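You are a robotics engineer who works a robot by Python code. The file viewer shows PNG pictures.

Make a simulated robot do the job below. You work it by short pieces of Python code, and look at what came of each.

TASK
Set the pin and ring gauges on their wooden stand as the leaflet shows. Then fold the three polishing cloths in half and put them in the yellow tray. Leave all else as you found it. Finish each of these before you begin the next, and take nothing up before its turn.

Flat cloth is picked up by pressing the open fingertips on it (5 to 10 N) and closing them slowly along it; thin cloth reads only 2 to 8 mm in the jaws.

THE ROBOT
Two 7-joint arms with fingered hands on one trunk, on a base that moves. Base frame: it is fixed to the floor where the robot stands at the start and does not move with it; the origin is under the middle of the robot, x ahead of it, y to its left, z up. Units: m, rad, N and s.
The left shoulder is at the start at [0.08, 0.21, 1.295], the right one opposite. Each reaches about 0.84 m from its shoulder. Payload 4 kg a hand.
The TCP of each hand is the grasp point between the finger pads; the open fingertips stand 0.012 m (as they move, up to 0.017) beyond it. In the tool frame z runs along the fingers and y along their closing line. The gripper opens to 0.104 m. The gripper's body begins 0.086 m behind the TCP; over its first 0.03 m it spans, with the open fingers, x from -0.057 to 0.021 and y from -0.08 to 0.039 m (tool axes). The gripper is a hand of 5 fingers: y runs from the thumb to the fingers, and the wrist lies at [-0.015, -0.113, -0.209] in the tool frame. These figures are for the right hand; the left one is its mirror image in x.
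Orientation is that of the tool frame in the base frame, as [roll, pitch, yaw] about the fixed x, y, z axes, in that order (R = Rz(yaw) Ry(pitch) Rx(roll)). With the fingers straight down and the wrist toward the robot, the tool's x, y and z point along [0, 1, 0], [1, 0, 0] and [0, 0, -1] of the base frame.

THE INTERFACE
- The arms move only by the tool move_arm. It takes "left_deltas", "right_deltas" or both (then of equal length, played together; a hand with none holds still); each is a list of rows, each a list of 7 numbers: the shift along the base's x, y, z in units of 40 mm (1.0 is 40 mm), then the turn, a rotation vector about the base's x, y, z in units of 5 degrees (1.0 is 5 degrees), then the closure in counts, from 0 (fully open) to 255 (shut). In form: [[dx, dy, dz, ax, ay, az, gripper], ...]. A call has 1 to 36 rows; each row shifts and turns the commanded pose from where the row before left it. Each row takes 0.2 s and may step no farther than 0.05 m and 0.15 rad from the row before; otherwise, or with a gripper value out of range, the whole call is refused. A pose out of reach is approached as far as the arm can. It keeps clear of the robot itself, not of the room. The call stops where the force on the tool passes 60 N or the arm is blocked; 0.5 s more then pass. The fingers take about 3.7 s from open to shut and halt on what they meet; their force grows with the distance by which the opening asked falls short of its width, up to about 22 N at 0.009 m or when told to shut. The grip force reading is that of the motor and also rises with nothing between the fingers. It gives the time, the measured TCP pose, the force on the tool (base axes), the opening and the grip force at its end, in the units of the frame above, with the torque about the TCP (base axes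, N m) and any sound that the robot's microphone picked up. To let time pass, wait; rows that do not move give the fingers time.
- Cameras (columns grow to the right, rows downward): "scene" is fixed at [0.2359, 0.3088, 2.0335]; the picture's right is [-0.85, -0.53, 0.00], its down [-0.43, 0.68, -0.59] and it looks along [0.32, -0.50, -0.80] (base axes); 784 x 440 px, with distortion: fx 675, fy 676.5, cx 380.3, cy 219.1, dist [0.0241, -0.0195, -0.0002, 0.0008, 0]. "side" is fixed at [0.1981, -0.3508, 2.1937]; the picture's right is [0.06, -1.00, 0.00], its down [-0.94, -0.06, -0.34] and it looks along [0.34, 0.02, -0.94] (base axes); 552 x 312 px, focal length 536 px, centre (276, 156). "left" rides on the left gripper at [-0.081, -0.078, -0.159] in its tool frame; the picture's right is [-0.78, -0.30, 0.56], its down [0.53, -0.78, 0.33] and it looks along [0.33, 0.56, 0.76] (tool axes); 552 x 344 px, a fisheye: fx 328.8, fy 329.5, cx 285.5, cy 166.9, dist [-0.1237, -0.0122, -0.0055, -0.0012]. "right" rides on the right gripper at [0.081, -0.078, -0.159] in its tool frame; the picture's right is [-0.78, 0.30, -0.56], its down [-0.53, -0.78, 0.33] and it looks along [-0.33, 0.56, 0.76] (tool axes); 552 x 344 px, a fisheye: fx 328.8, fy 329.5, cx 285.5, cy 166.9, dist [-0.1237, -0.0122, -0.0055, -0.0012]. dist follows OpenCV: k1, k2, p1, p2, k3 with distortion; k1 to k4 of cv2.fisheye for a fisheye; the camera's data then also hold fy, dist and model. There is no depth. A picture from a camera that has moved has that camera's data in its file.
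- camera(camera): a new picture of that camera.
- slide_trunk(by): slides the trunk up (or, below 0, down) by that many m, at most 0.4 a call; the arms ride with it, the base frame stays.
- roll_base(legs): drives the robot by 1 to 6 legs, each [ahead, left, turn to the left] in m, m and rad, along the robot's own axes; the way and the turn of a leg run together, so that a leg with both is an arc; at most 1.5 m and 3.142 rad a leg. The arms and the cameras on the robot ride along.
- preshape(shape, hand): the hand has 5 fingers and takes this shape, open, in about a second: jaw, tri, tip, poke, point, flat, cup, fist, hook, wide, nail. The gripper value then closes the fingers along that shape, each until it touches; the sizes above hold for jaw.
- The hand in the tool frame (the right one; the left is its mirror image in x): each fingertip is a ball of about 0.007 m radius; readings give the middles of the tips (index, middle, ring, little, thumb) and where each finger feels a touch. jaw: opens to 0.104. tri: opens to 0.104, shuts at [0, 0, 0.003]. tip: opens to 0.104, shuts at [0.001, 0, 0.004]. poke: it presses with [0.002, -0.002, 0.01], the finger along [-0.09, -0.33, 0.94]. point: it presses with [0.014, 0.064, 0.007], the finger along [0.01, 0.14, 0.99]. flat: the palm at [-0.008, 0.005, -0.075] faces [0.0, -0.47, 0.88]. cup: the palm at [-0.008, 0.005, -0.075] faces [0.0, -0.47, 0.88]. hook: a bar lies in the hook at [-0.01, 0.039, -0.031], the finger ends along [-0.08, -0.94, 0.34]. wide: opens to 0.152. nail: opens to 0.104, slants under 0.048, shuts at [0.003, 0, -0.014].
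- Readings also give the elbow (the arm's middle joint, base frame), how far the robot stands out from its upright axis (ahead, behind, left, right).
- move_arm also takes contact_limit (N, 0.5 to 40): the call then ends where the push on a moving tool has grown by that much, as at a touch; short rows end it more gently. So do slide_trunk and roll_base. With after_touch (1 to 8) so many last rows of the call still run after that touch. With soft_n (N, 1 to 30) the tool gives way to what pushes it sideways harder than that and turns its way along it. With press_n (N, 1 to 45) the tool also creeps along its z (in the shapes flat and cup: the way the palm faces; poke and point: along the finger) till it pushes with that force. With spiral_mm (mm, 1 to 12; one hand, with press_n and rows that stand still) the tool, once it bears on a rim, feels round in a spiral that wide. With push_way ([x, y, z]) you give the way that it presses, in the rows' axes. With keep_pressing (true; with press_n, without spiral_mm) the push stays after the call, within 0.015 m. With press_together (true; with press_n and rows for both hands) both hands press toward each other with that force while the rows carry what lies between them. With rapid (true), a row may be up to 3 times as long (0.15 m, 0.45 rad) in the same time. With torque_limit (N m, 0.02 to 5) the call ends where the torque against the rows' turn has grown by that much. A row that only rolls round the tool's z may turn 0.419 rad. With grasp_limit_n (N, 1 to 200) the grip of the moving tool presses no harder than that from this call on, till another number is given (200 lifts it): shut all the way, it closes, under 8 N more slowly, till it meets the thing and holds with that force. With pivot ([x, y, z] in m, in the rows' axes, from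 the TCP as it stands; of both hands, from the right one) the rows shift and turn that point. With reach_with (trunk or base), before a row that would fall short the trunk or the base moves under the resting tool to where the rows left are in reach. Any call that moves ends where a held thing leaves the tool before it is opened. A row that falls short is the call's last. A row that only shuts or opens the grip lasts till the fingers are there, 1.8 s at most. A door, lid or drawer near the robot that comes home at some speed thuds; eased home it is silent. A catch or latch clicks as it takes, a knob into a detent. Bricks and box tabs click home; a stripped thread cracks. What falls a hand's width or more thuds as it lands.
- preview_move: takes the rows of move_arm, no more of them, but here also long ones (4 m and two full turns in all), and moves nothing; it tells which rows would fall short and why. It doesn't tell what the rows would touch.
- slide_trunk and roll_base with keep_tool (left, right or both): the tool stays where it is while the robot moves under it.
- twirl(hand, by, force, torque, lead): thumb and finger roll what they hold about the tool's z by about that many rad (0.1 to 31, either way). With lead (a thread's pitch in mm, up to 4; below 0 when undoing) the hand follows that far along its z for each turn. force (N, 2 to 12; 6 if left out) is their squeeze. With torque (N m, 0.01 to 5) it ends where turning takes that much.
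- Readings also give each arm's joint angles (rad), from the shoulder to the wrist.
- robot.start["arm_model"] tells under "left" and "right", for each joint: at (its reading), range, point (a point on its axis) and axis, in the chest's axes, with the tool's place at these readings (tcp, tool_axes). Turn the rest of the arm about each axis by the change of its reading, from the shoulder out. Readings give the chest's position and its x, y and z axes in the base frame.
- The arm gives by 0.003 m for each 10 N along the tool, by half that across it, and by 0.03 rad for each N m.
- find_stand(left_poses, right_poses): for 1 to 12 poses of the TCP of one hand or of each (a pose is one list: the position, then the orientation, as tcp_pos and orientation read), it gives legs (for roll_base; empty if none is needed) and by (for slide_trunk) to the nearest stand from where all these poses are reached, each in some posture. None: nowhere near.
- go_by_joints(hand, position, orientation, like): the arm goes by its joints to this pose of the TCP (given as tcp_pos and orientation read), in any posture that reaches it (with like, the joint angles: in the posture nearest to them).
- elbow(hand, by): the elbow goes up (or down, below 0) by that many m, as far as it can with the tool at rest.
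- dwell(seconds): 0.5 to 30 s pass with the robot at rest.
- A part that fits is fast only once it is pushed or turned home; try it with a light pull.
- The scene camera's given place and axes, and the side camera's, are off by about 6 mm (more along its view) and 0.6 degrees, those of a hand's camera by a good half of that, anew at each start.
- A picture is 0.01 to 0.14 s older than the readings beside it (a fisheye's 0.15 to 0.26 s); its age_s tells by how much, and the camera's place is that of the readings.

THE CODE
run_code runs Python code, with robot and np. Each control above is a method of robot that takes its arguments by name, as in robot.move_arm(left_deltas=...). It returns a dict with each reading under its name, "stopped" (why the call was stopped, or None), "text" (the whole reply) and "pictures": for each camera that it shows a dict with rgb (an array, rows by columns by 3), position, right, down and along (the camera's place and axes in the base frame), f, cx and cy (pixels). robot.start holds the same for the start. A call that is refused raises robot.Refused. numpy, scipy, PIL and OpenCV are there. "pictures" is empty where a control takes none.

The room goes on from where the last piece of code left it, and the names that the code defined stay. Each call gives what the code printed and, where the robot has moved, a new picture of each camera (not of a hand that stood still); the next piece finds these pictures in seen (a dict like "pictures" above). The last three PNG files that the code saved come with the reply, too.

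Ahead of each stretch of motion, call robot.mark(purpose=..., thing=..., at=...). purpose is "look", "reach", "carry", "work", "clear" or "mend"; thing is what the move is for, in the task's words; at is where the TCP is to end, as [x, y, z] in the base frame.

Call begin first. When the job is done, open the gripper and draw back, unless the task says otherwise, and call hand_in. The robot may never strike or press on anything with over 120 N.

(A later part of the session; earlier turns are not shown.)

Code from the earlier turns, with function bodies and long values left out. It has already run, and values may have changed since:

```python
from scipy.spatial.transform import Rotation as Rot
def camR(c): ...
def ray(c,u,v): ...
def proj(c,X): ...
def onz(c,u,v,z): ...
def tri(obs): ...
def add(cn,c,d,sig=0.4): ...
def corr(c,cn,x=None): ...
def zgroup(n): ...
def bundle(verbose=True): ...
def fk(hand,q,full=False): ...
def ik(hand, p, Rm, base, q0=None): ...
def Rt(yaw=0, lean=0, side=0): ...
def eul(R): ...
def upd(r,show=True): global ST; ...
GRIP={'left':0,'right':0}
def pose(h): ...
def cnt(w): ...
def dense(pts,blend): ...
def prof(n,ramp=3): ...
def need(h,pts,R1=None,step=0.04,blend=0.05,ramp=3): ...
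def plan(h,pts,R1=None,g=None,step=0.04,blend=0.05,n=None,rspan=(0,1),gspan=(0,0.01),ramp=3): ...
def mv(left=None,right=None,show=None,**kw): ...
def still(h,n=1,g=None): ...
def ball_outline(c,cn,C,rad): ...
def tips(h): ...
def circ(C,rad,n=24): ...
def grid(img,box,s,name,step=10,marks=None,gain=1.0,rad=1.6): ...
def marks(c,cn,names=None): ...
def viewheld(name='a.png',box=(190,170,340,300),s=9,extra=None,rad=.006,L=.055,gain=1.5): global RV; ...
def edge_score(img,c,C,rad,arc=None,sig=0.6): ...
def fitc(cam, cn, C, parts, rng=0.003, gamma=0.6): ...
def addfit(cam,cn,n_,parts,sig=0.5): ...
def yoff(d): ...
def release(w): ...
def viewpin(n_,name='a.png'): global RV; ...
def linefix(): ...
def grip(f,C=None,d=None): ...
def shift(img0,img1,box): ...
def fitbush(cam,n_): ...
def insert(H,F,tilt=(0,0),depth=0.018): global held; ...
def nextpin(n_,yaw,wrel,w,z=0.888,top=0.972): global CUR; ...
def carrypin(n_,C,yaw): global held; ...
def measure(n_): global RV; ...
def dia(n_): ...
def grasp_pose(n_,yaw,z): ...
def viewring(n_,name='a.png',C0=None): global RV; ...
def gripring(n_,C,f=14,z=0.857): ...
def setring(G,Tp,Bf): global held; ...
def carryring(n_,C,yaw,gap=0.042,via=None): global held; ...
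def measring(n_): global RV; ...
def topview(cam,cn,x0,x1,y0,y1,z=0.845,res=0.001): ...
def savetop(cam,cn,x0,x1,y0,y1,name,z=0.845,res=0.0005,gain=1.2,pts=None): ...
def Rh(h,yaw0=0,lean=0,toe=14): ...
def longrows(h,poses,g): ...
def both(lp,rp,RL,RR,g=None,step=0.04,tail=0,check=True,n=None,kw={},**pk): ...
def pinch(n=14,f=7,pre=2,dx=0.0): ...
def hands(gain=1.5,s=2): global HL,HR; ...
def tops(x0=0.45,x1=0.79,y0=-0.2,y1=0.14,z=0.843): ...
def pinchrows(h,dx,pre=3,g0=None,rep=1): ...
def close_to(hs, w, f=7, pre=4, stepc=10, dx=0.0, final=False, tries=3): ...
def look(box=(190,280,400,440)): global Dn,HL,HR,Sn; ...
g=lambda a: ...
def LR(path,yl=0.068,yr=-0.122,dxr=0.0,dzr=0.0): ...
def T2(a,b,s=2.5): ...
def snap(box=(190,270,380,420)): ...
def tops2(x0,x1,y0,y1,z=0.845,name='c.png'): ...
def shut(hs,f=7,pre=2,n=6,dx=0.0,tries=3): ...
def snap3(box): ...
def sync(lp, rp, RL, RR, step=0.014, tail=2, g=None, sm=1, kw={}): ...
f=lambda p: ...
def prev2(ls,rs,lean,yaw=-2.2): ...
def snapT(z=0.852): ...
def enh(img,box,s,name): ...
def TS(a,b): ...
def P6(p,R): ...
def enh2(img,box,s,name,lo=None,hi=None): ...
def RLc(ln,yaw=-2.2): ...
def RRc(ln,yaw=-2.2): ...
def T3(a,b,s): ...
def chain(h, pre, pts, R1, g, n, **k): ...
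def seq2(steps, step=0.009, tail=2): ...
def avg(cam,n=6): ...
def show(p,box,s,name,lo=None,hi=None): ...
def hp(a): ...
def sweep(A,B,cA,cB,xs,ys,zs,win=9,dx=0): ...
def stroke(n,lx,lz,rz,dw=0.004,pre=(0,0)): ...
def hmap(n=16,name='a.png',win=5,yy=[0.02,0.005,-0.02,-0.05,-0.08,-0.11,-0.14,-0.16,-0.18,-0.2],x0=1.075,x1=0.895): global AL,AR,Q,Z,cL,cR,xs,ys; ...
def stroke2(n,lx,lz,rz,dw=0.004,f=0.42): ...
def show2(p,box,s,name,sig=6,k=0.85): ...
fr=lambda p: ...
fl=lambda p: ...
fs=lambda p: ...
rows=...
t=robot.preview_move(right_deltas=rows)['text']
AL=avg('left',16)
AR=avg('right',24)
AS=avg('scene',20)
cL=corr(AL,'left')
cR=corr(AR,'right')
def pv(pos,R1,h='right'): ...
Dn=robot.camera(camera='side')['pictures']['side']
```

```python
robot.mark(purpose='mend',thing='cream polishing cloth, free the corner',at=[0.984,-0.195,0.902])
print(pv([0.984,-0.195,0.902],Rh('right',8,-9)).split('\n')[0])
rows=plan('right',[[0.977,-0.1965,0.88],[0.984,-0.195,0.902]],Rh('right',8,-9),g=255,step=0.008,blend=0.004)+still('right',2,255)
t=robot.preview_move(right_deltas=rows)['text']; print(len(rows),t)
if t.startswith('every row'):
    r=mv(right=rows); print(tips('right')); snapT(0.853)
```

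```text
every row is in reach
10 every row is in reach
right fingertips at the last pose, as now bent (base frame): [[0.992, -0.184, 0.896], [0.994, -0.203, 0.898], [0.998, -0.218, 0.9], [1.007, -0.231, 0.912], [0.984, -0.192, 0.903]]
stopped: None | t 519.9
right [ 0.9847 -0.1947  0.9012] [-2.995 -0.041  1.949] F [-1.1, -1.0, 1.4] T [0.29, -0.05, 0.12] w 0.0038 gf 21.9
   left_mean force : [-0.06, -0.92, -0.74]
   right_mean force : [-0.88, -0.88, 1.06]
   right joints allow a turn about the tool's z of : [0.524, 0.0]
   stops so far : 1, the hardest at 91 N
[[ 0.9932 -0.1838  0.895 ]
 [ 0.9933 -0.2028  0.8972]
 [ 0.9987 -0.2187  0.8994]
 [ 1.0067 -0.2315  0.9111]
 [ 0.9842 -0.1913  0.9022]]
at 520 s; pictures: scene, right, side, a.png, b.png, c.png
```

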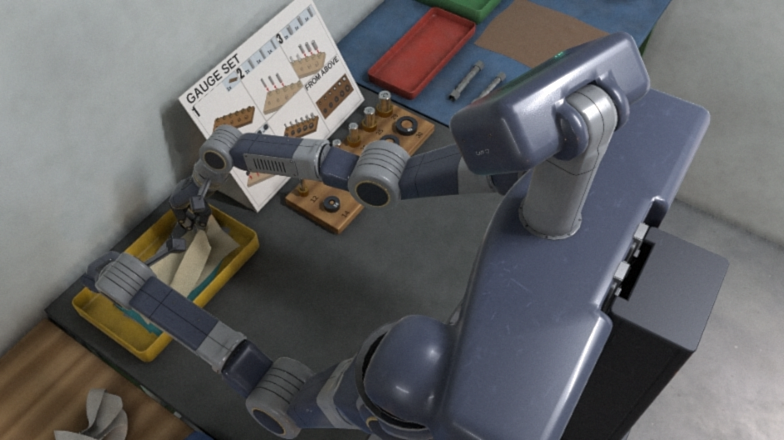

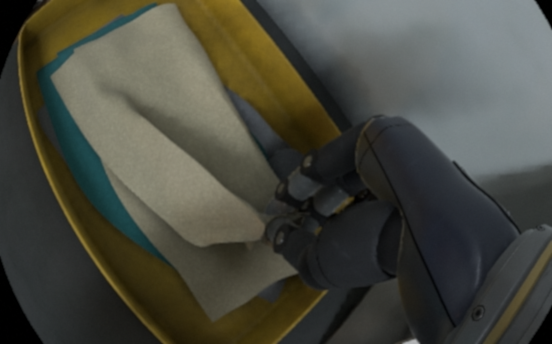

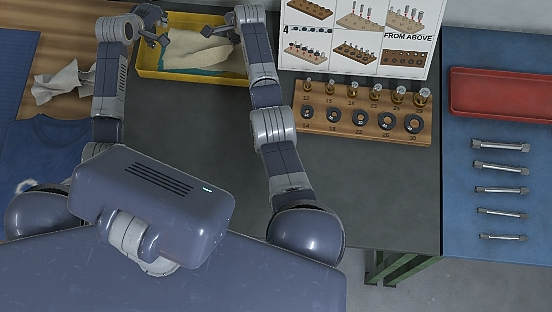

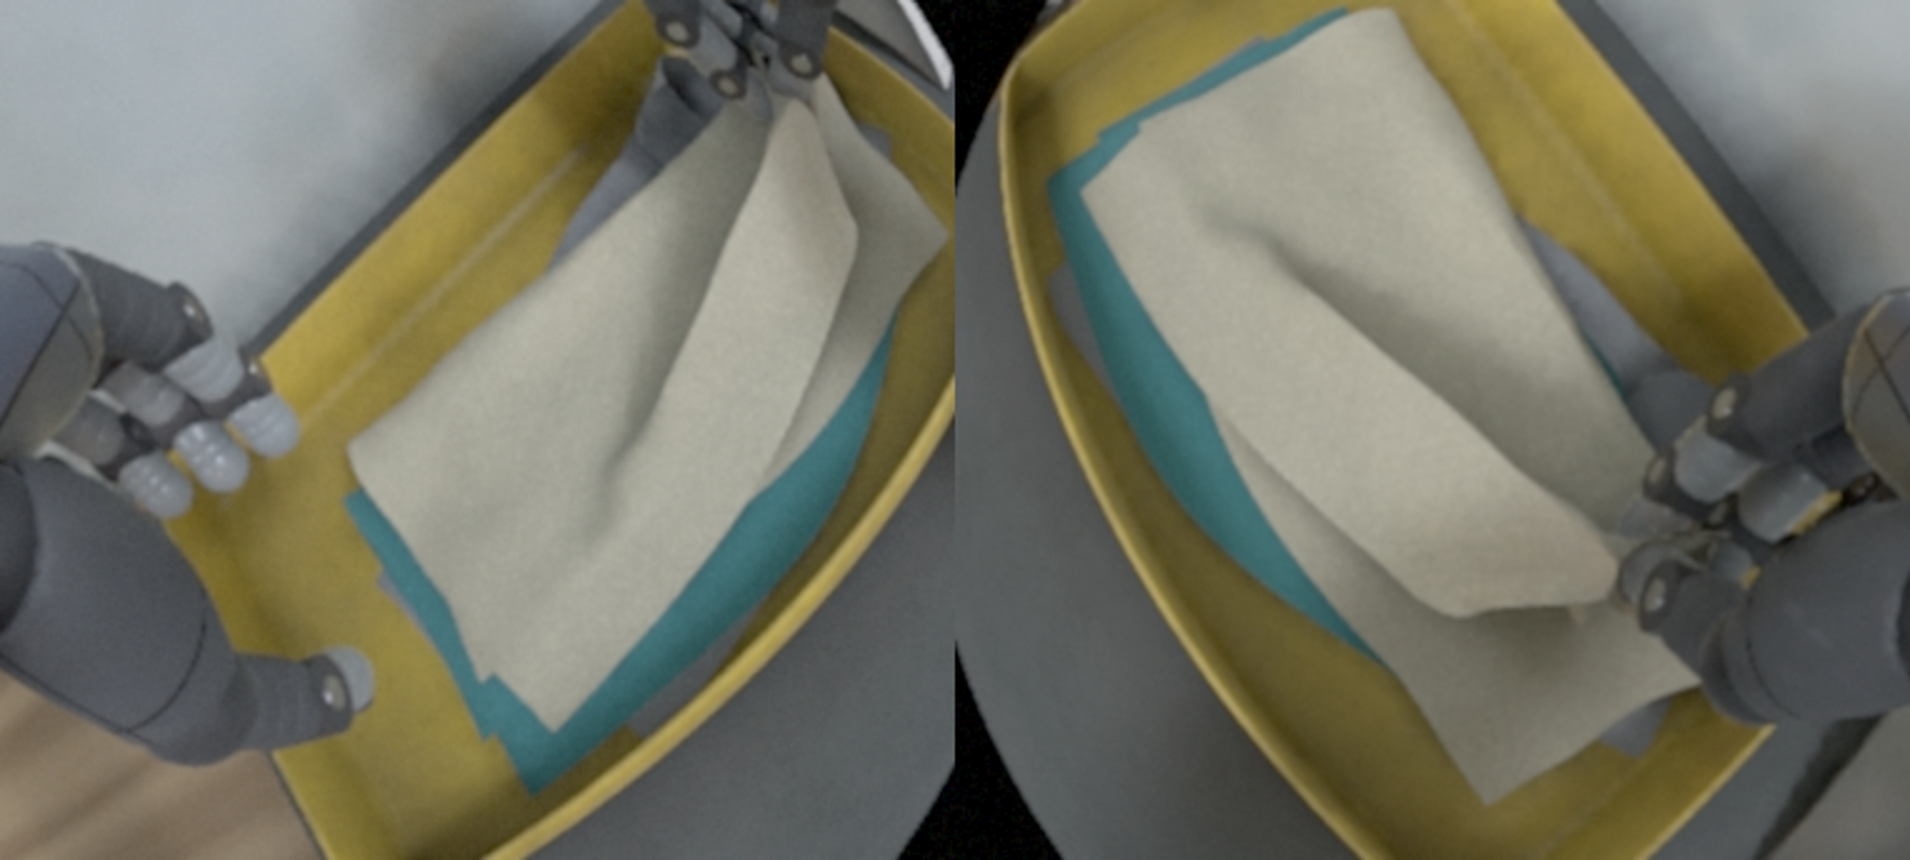

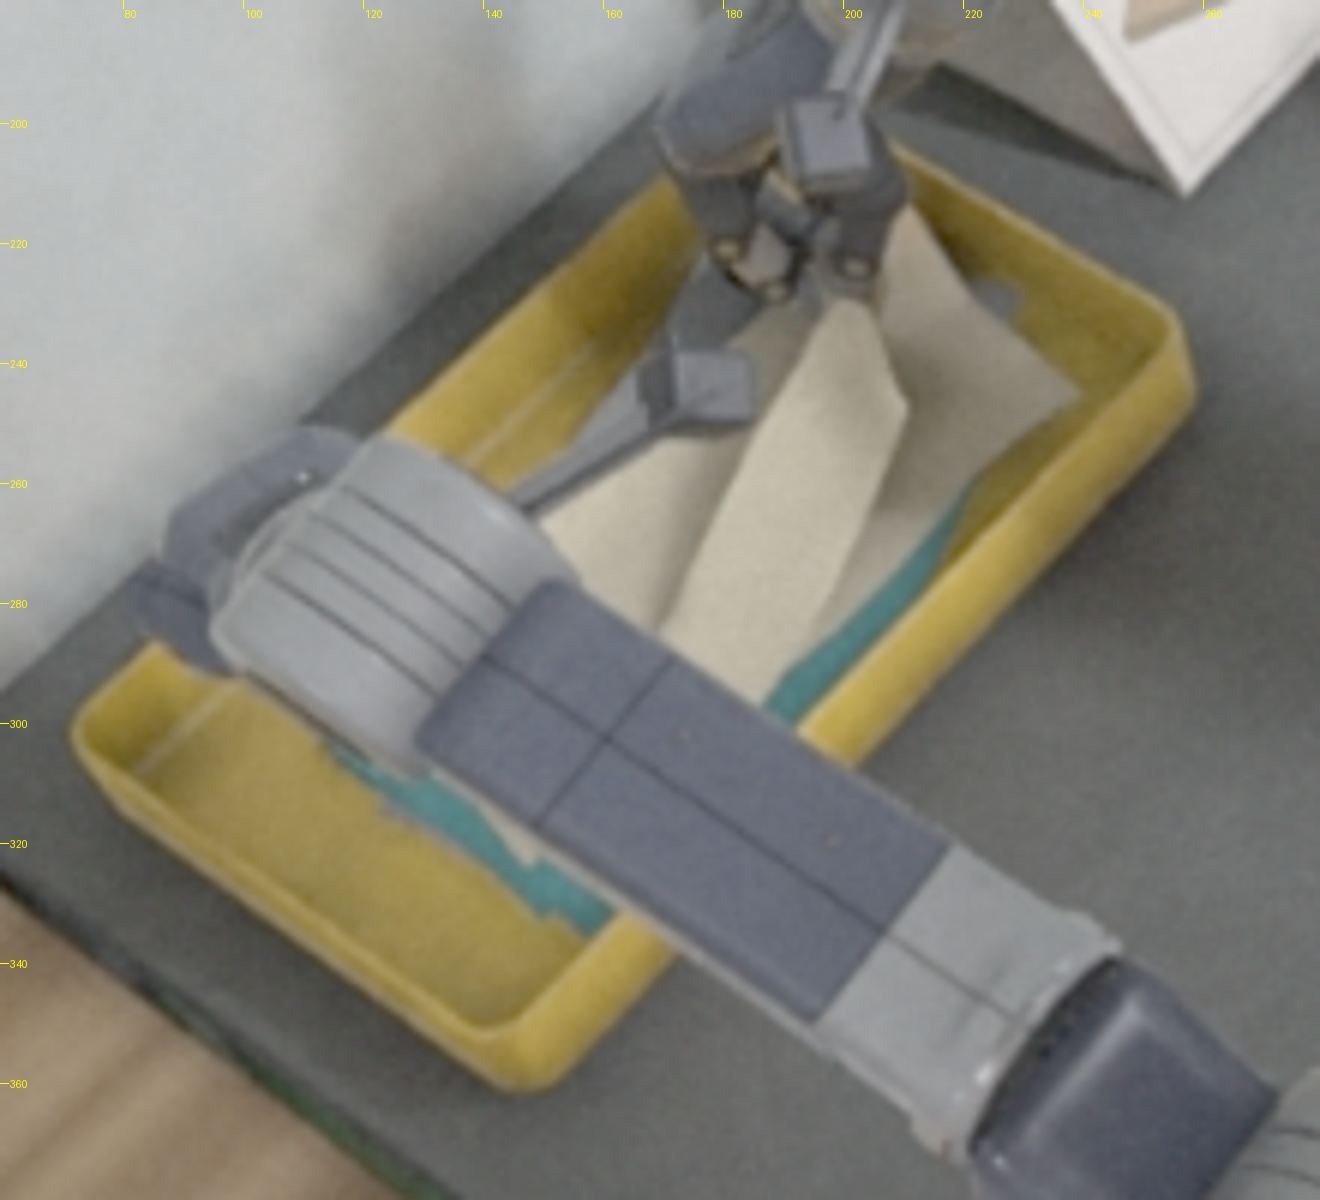

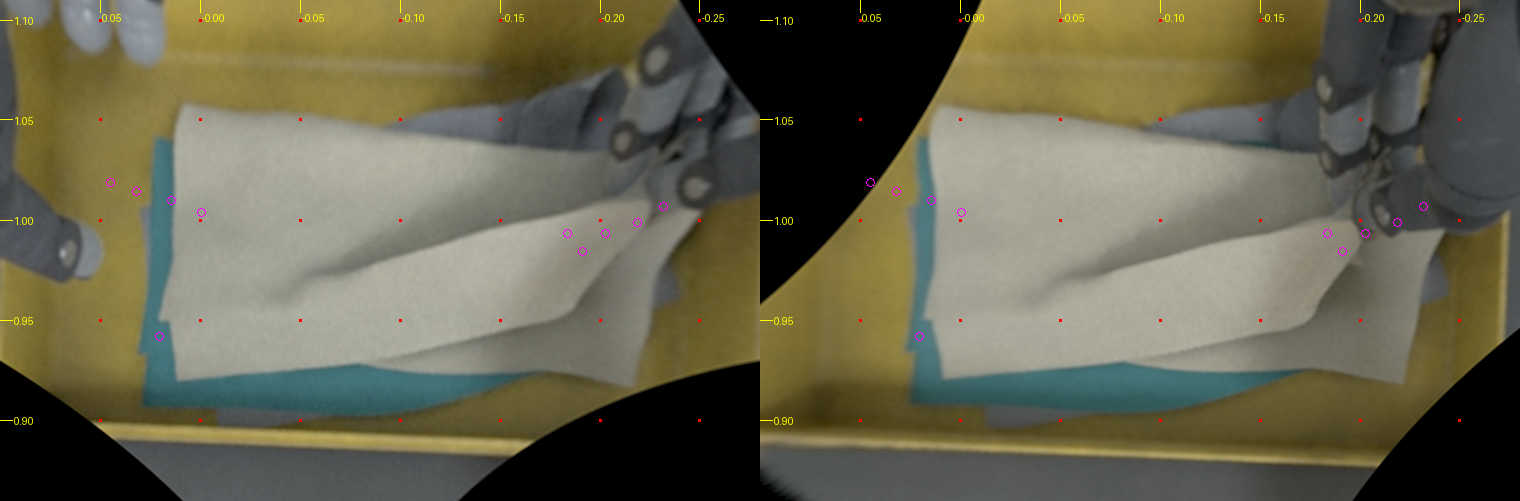

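```python
robot.mark(purpose='mend',thing='cream polishing cloth, free the corner',at=[0.987,-0.192,0.92])
rows=plan('right',[[0.987,-0.192,0.92]],Rh('right',8,-6),g=255,step=0.008)+still('right',1,255)
t=robot.preview_move(right_deltas=rows)['text']; print(len(rows),t)
if t.startswith('every row'):
    r=mv(right=rows); print(tips('right')); snapT(0.853)
```

```text
5 every row is in reach
right fingertips at the last pose, as now bent (base frame): [[0.995, -0.181, 0.914], [0.996, -0.2, 0.917], [1.001, -0.215, 0.919], [1.009, -0.228, 0.932], [0.987, -0.189, 0.921]]
stopped: None | t 521.6
right [ 0.9871 -0.1917  0.9201] [-3.035 -0.03   1.955] F [-0.6, 0.8, -0.4] T [-0.05, -0.02, -0.04] w 0.0038 gf 22.6
   right joints allow a turn about the tool's z of : [0.698, -0.175]
   stops so far : 1, the hardest at 91 N
[[ 0.9958 -0.1808  0.9143]
 [ 0.9959 -0.1998  0.9164]
 [ 1.0013 -0.2156  0.9187]
 [ 1.0089 -0.2285  0.9307]
 [ 0.9866 -0.1883  0.9211]]
at 522 s; pictures: scene, right, side, a.png, b.png, c.png
```

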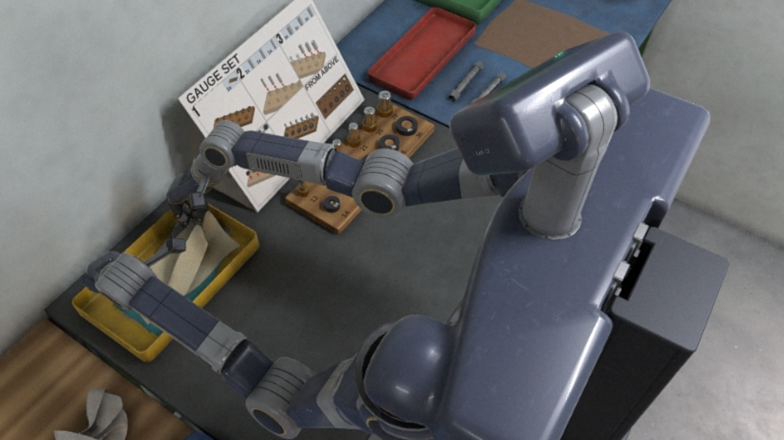

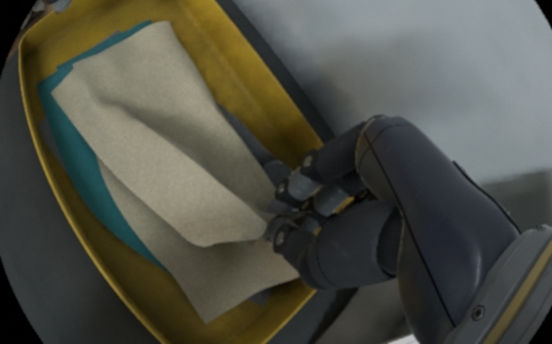

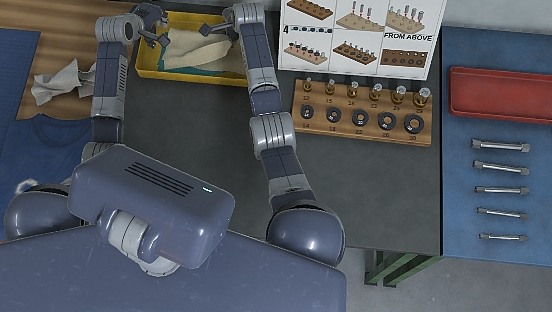

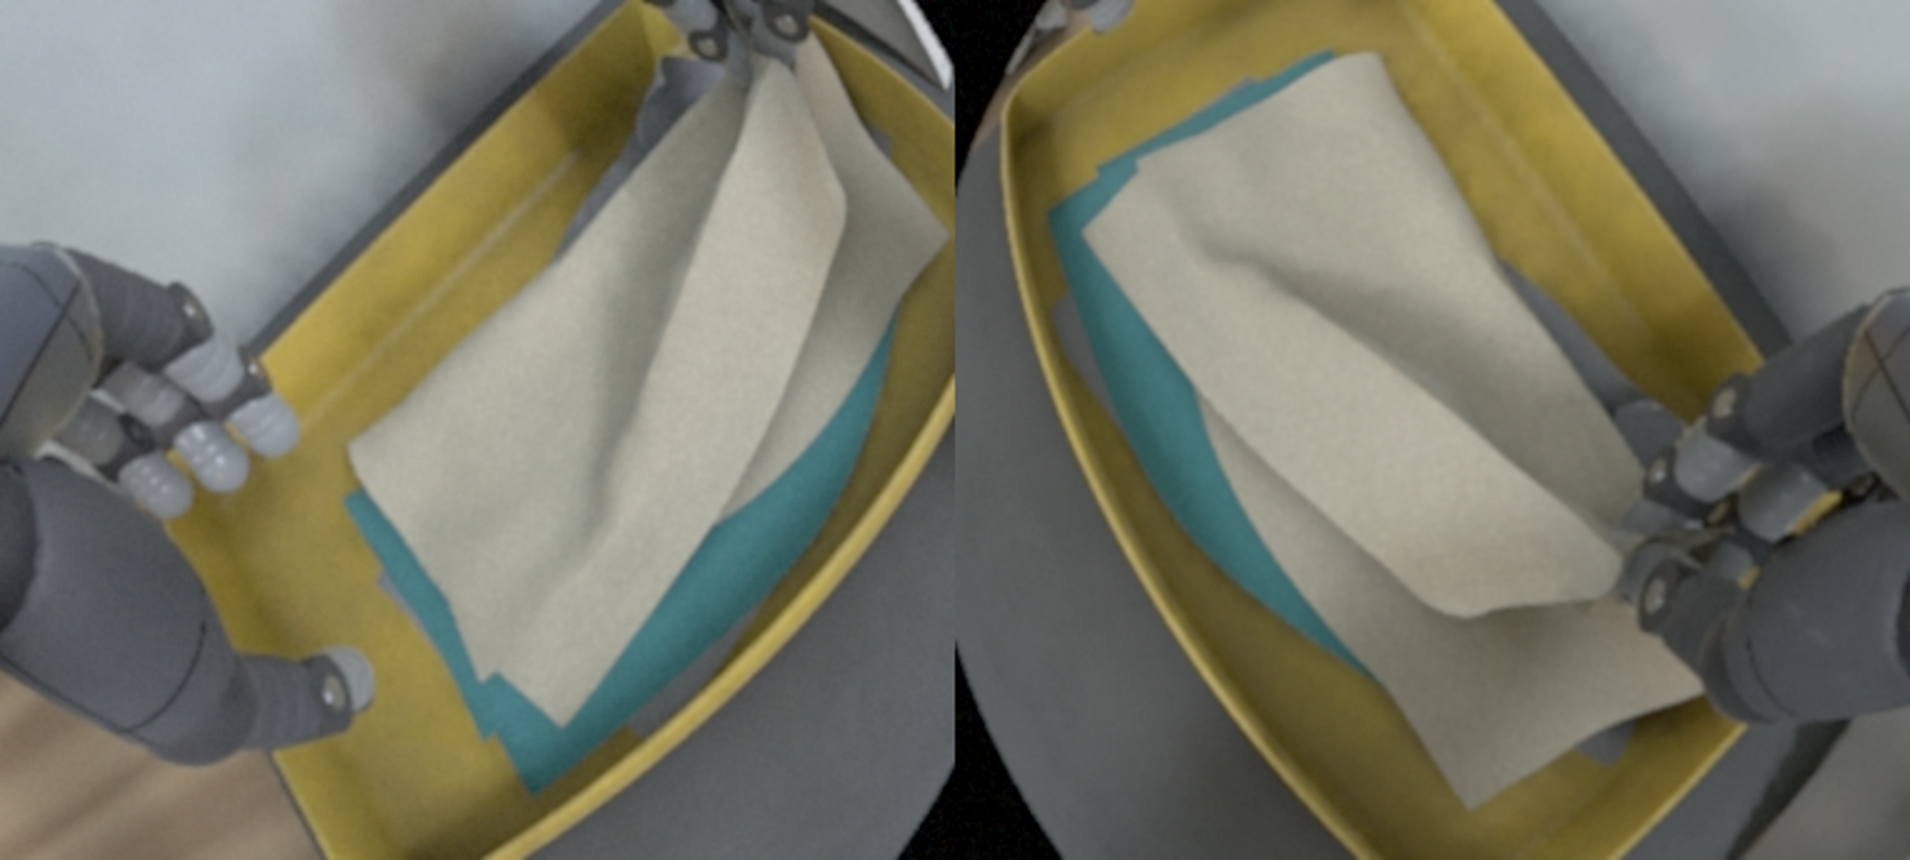

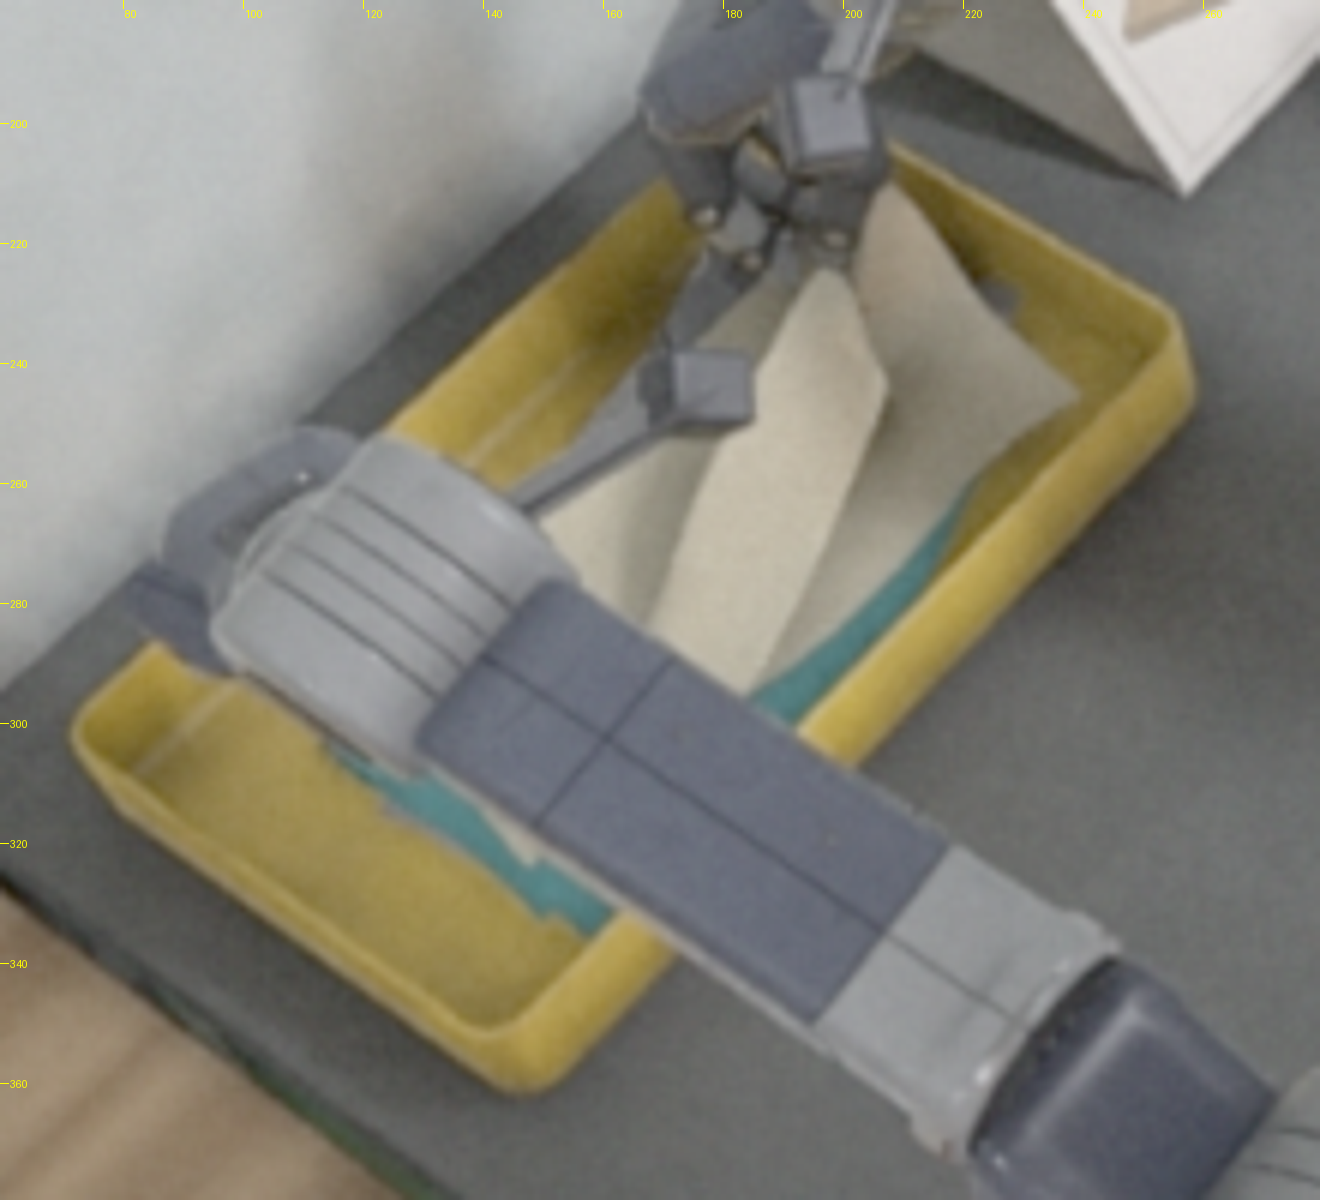

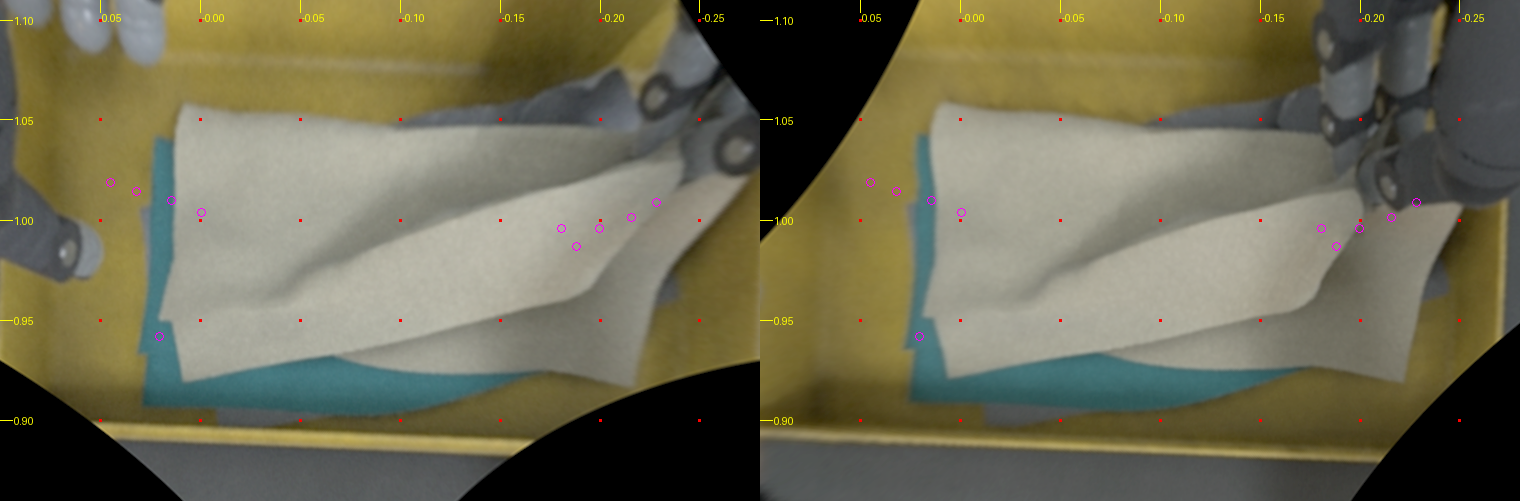

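```python
r=mv(right=[[0,0,0,0,0,0,cnt(0.04)]]+still('right',2,cnt(0.04)))
snapT(0.853)
```

```text
stopped: None | t 523.2
right [ 0.9871 -0.1918  0.9203] [-3.035 -0.03   1.955] F [-0.5, 0.8, -0.3] T [-0.06, -0.01, -0.04] w 0.0398 gf 0.1
   left_mean force : [-0.07, -0.95, -0.7]
   right_mean force : [-0.54, 0.77, -0.32]
   right joints allow a turn about the tool's z of : [0.698, -0.175]
   stops so far : 1, the hardest at 91 N
at 523 s; pictures: scene, right, side, a.png, b.png, c.png
```

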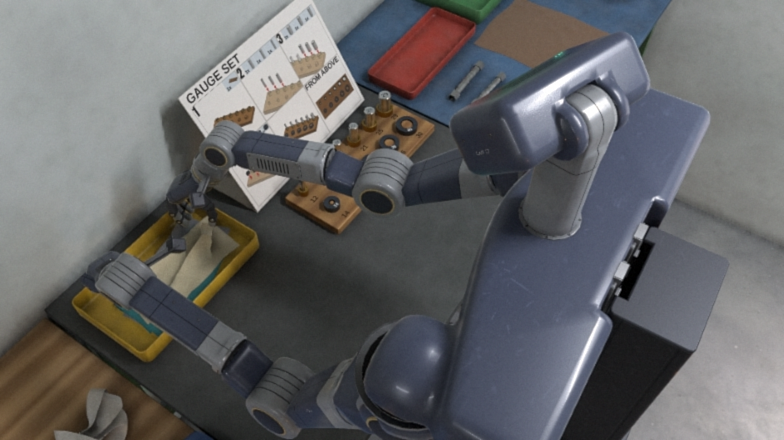

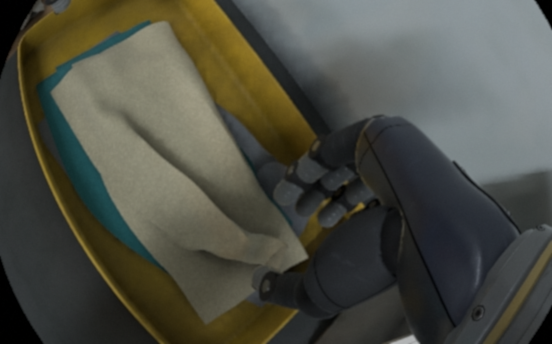

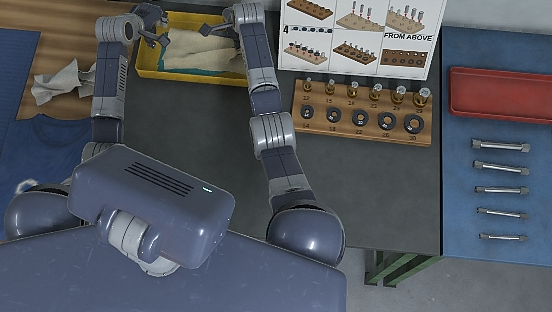

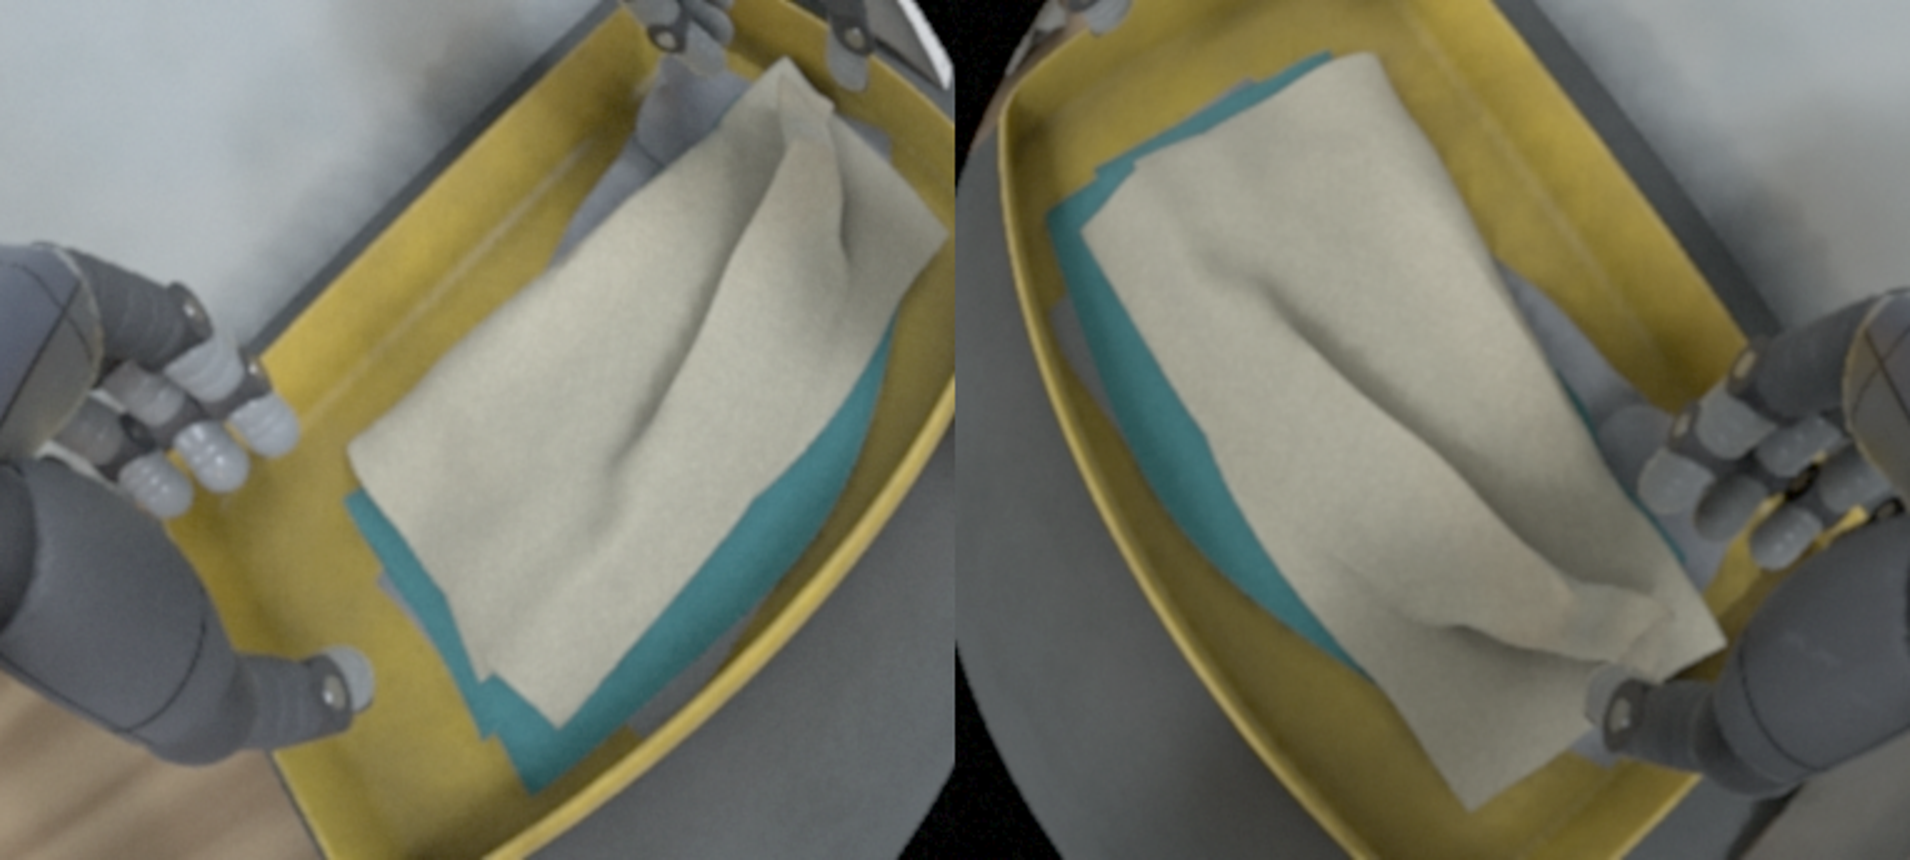

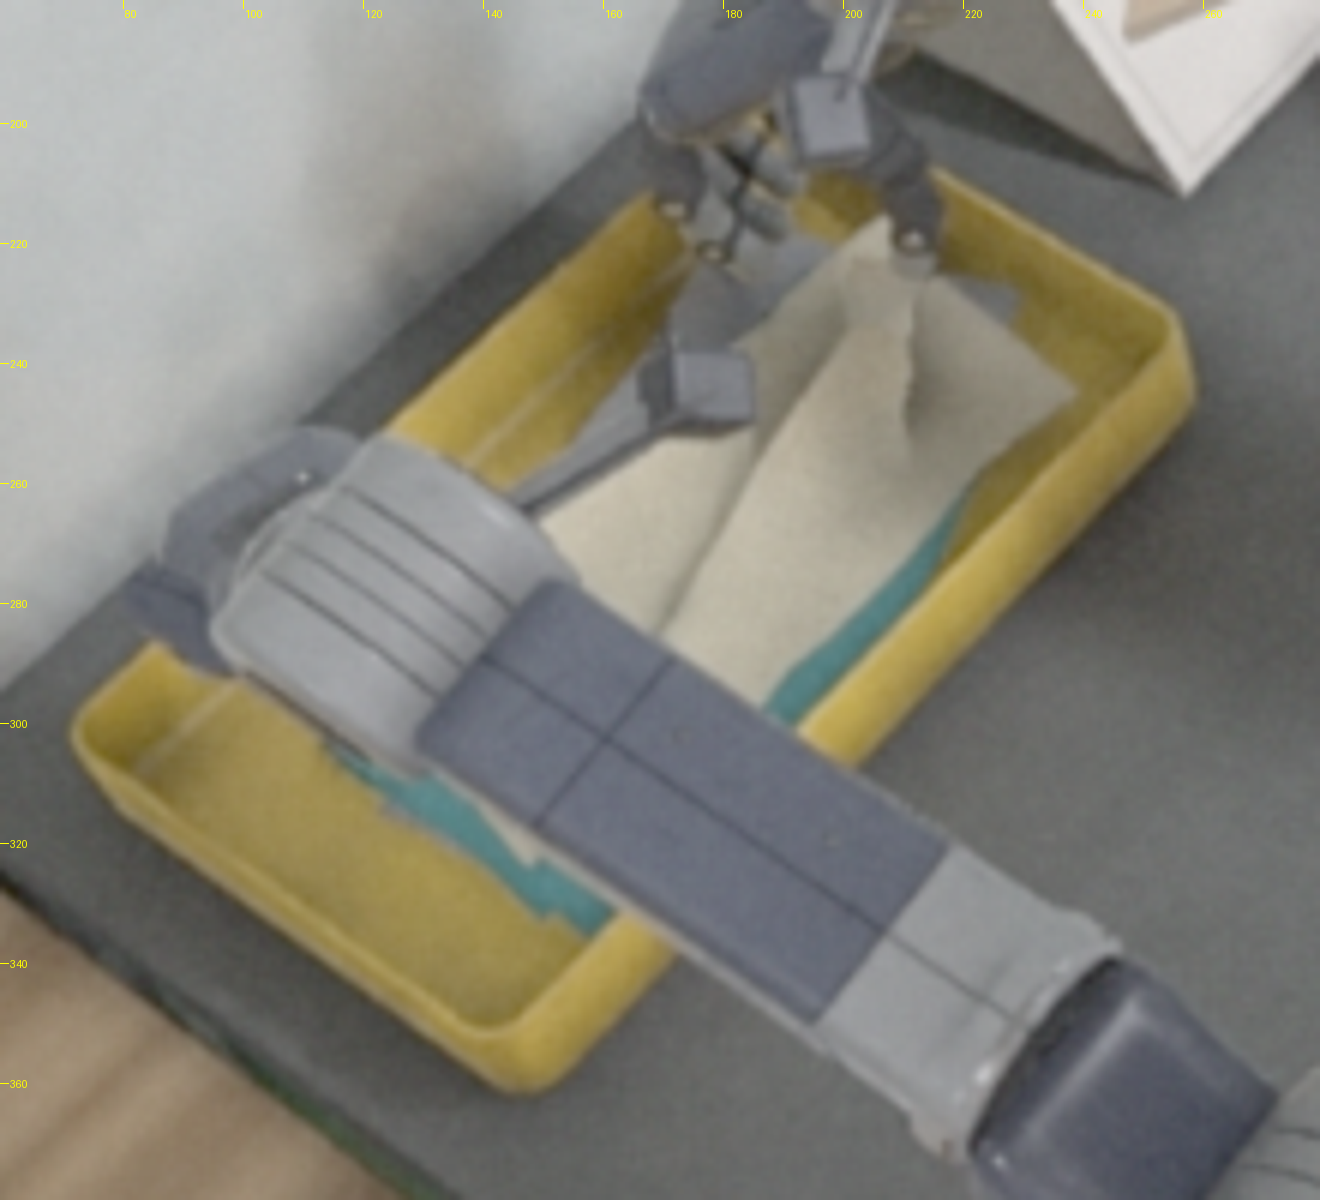

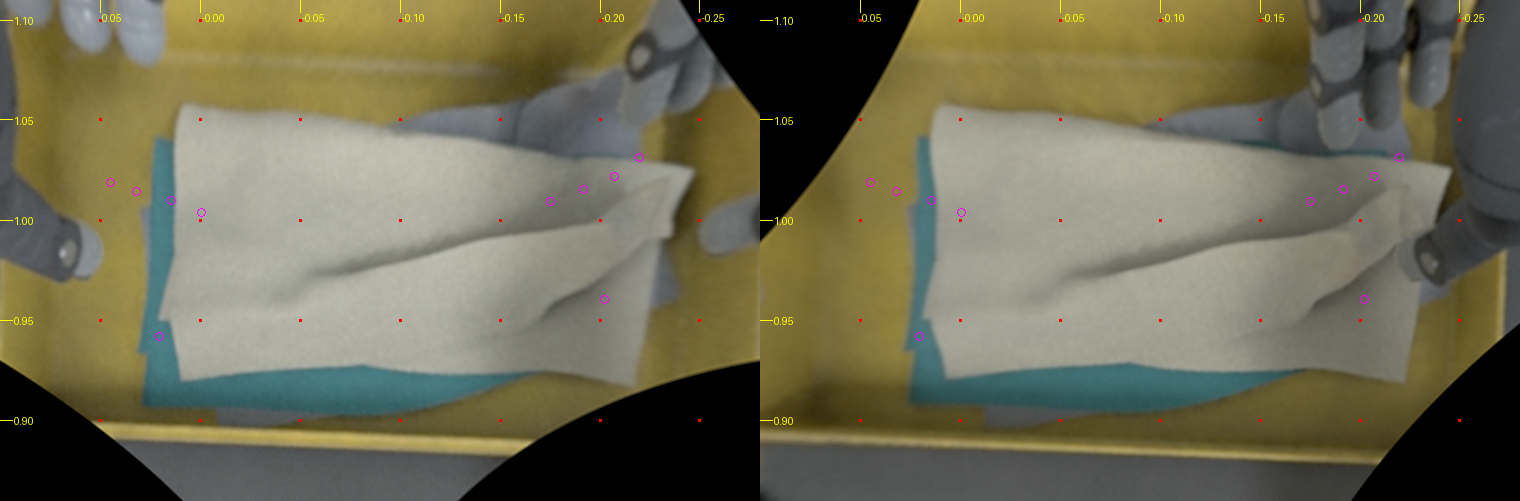

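```python
hmap(24,name='a.png',win=4,yy=[0.0,-0.06,-0.1,-0.13,-0.15,-0.17,-0.18,-0.19,-0.2,-0.21,-0.22,-0.23])
show2(AL,(440,10,552,150),9,'b.png',sig=4); show2(AR,(150,185,320,330),8,'c.png',sig=4)
```

```text
(np.float32(0.85621786), 0.0003)
        0.000 -0.060 -0.100 -0.130 -0.150 -0.170 -0.180 -0.190 -0.200 -0.210 -0.220 -0.230
1.060     857      -    849    852    857    855      -    879      -    855      -    878
1.054     855    855      -    853    850    859      -      -      -      -    882    879
1.048     858    859    852    857    855    871    870      -    859      -    844    880
1.042     859    861    861    863    832    850    846    847    833    847    883    882
1.036     859    864    865    866    895    857    851    851    848    847    850    847
1.030     859    865    864    868    861    860    853    843    848    849    852    852
1.024     856    861    863    867    863    860    855      -    853    852    854    854
1.018     854    858    858    864    864      -    860      -    851    851    861    860
1.012     853    857    855    859    862    860    856    852    856      -      -    836
1.006     852    856    852    857    857      -    856    853    864      -    874      -
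1.000       -    856    851    856    857      -      -    868    868      -    895      -
0.994       -    855    851    851      -    864    870    871    871    853    862    856
0.988     890    855    840    859    868    873    871    893      -    855    894    860
0.982     884    854    852    864    871    875    874    837    833    858      -      -
0.976     856    854    863    864    866    873    871    830    859    860      -    875
0.970     856    860    865    859    861    862    863    841    860    861    844    838
0.964     855    863    862    853    854    833    847    858    864    844      -    844
0.958     856    864    857    850    849    835    867    844      -    844    843    841
0.952     856    862    850    848    847    844    875    844    845    844      -    840
0.946     854    857    848    847    846    845    845    844    844    844    887    841
0.940     850    850    847    846    845    845    844    845    845    843    889    841
0.934     848    848    847    846    846    845    846    845    845    842      -    840
0.928     847    849    847    847    848    848    846    847    846    844    876    839
0.922     850    848    847    846    845    844    845    846    845    844    842    839
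0.916     850    845    844    845    830    844    840    843    844    842    841    839
0.910       -    845    844    846    841    854    839      -      -      -      -      -
0.904       -    846    847    844    868    840      -      -      -      -      -      -
at 523 s; pictures: a.png, b.png, c.png
```

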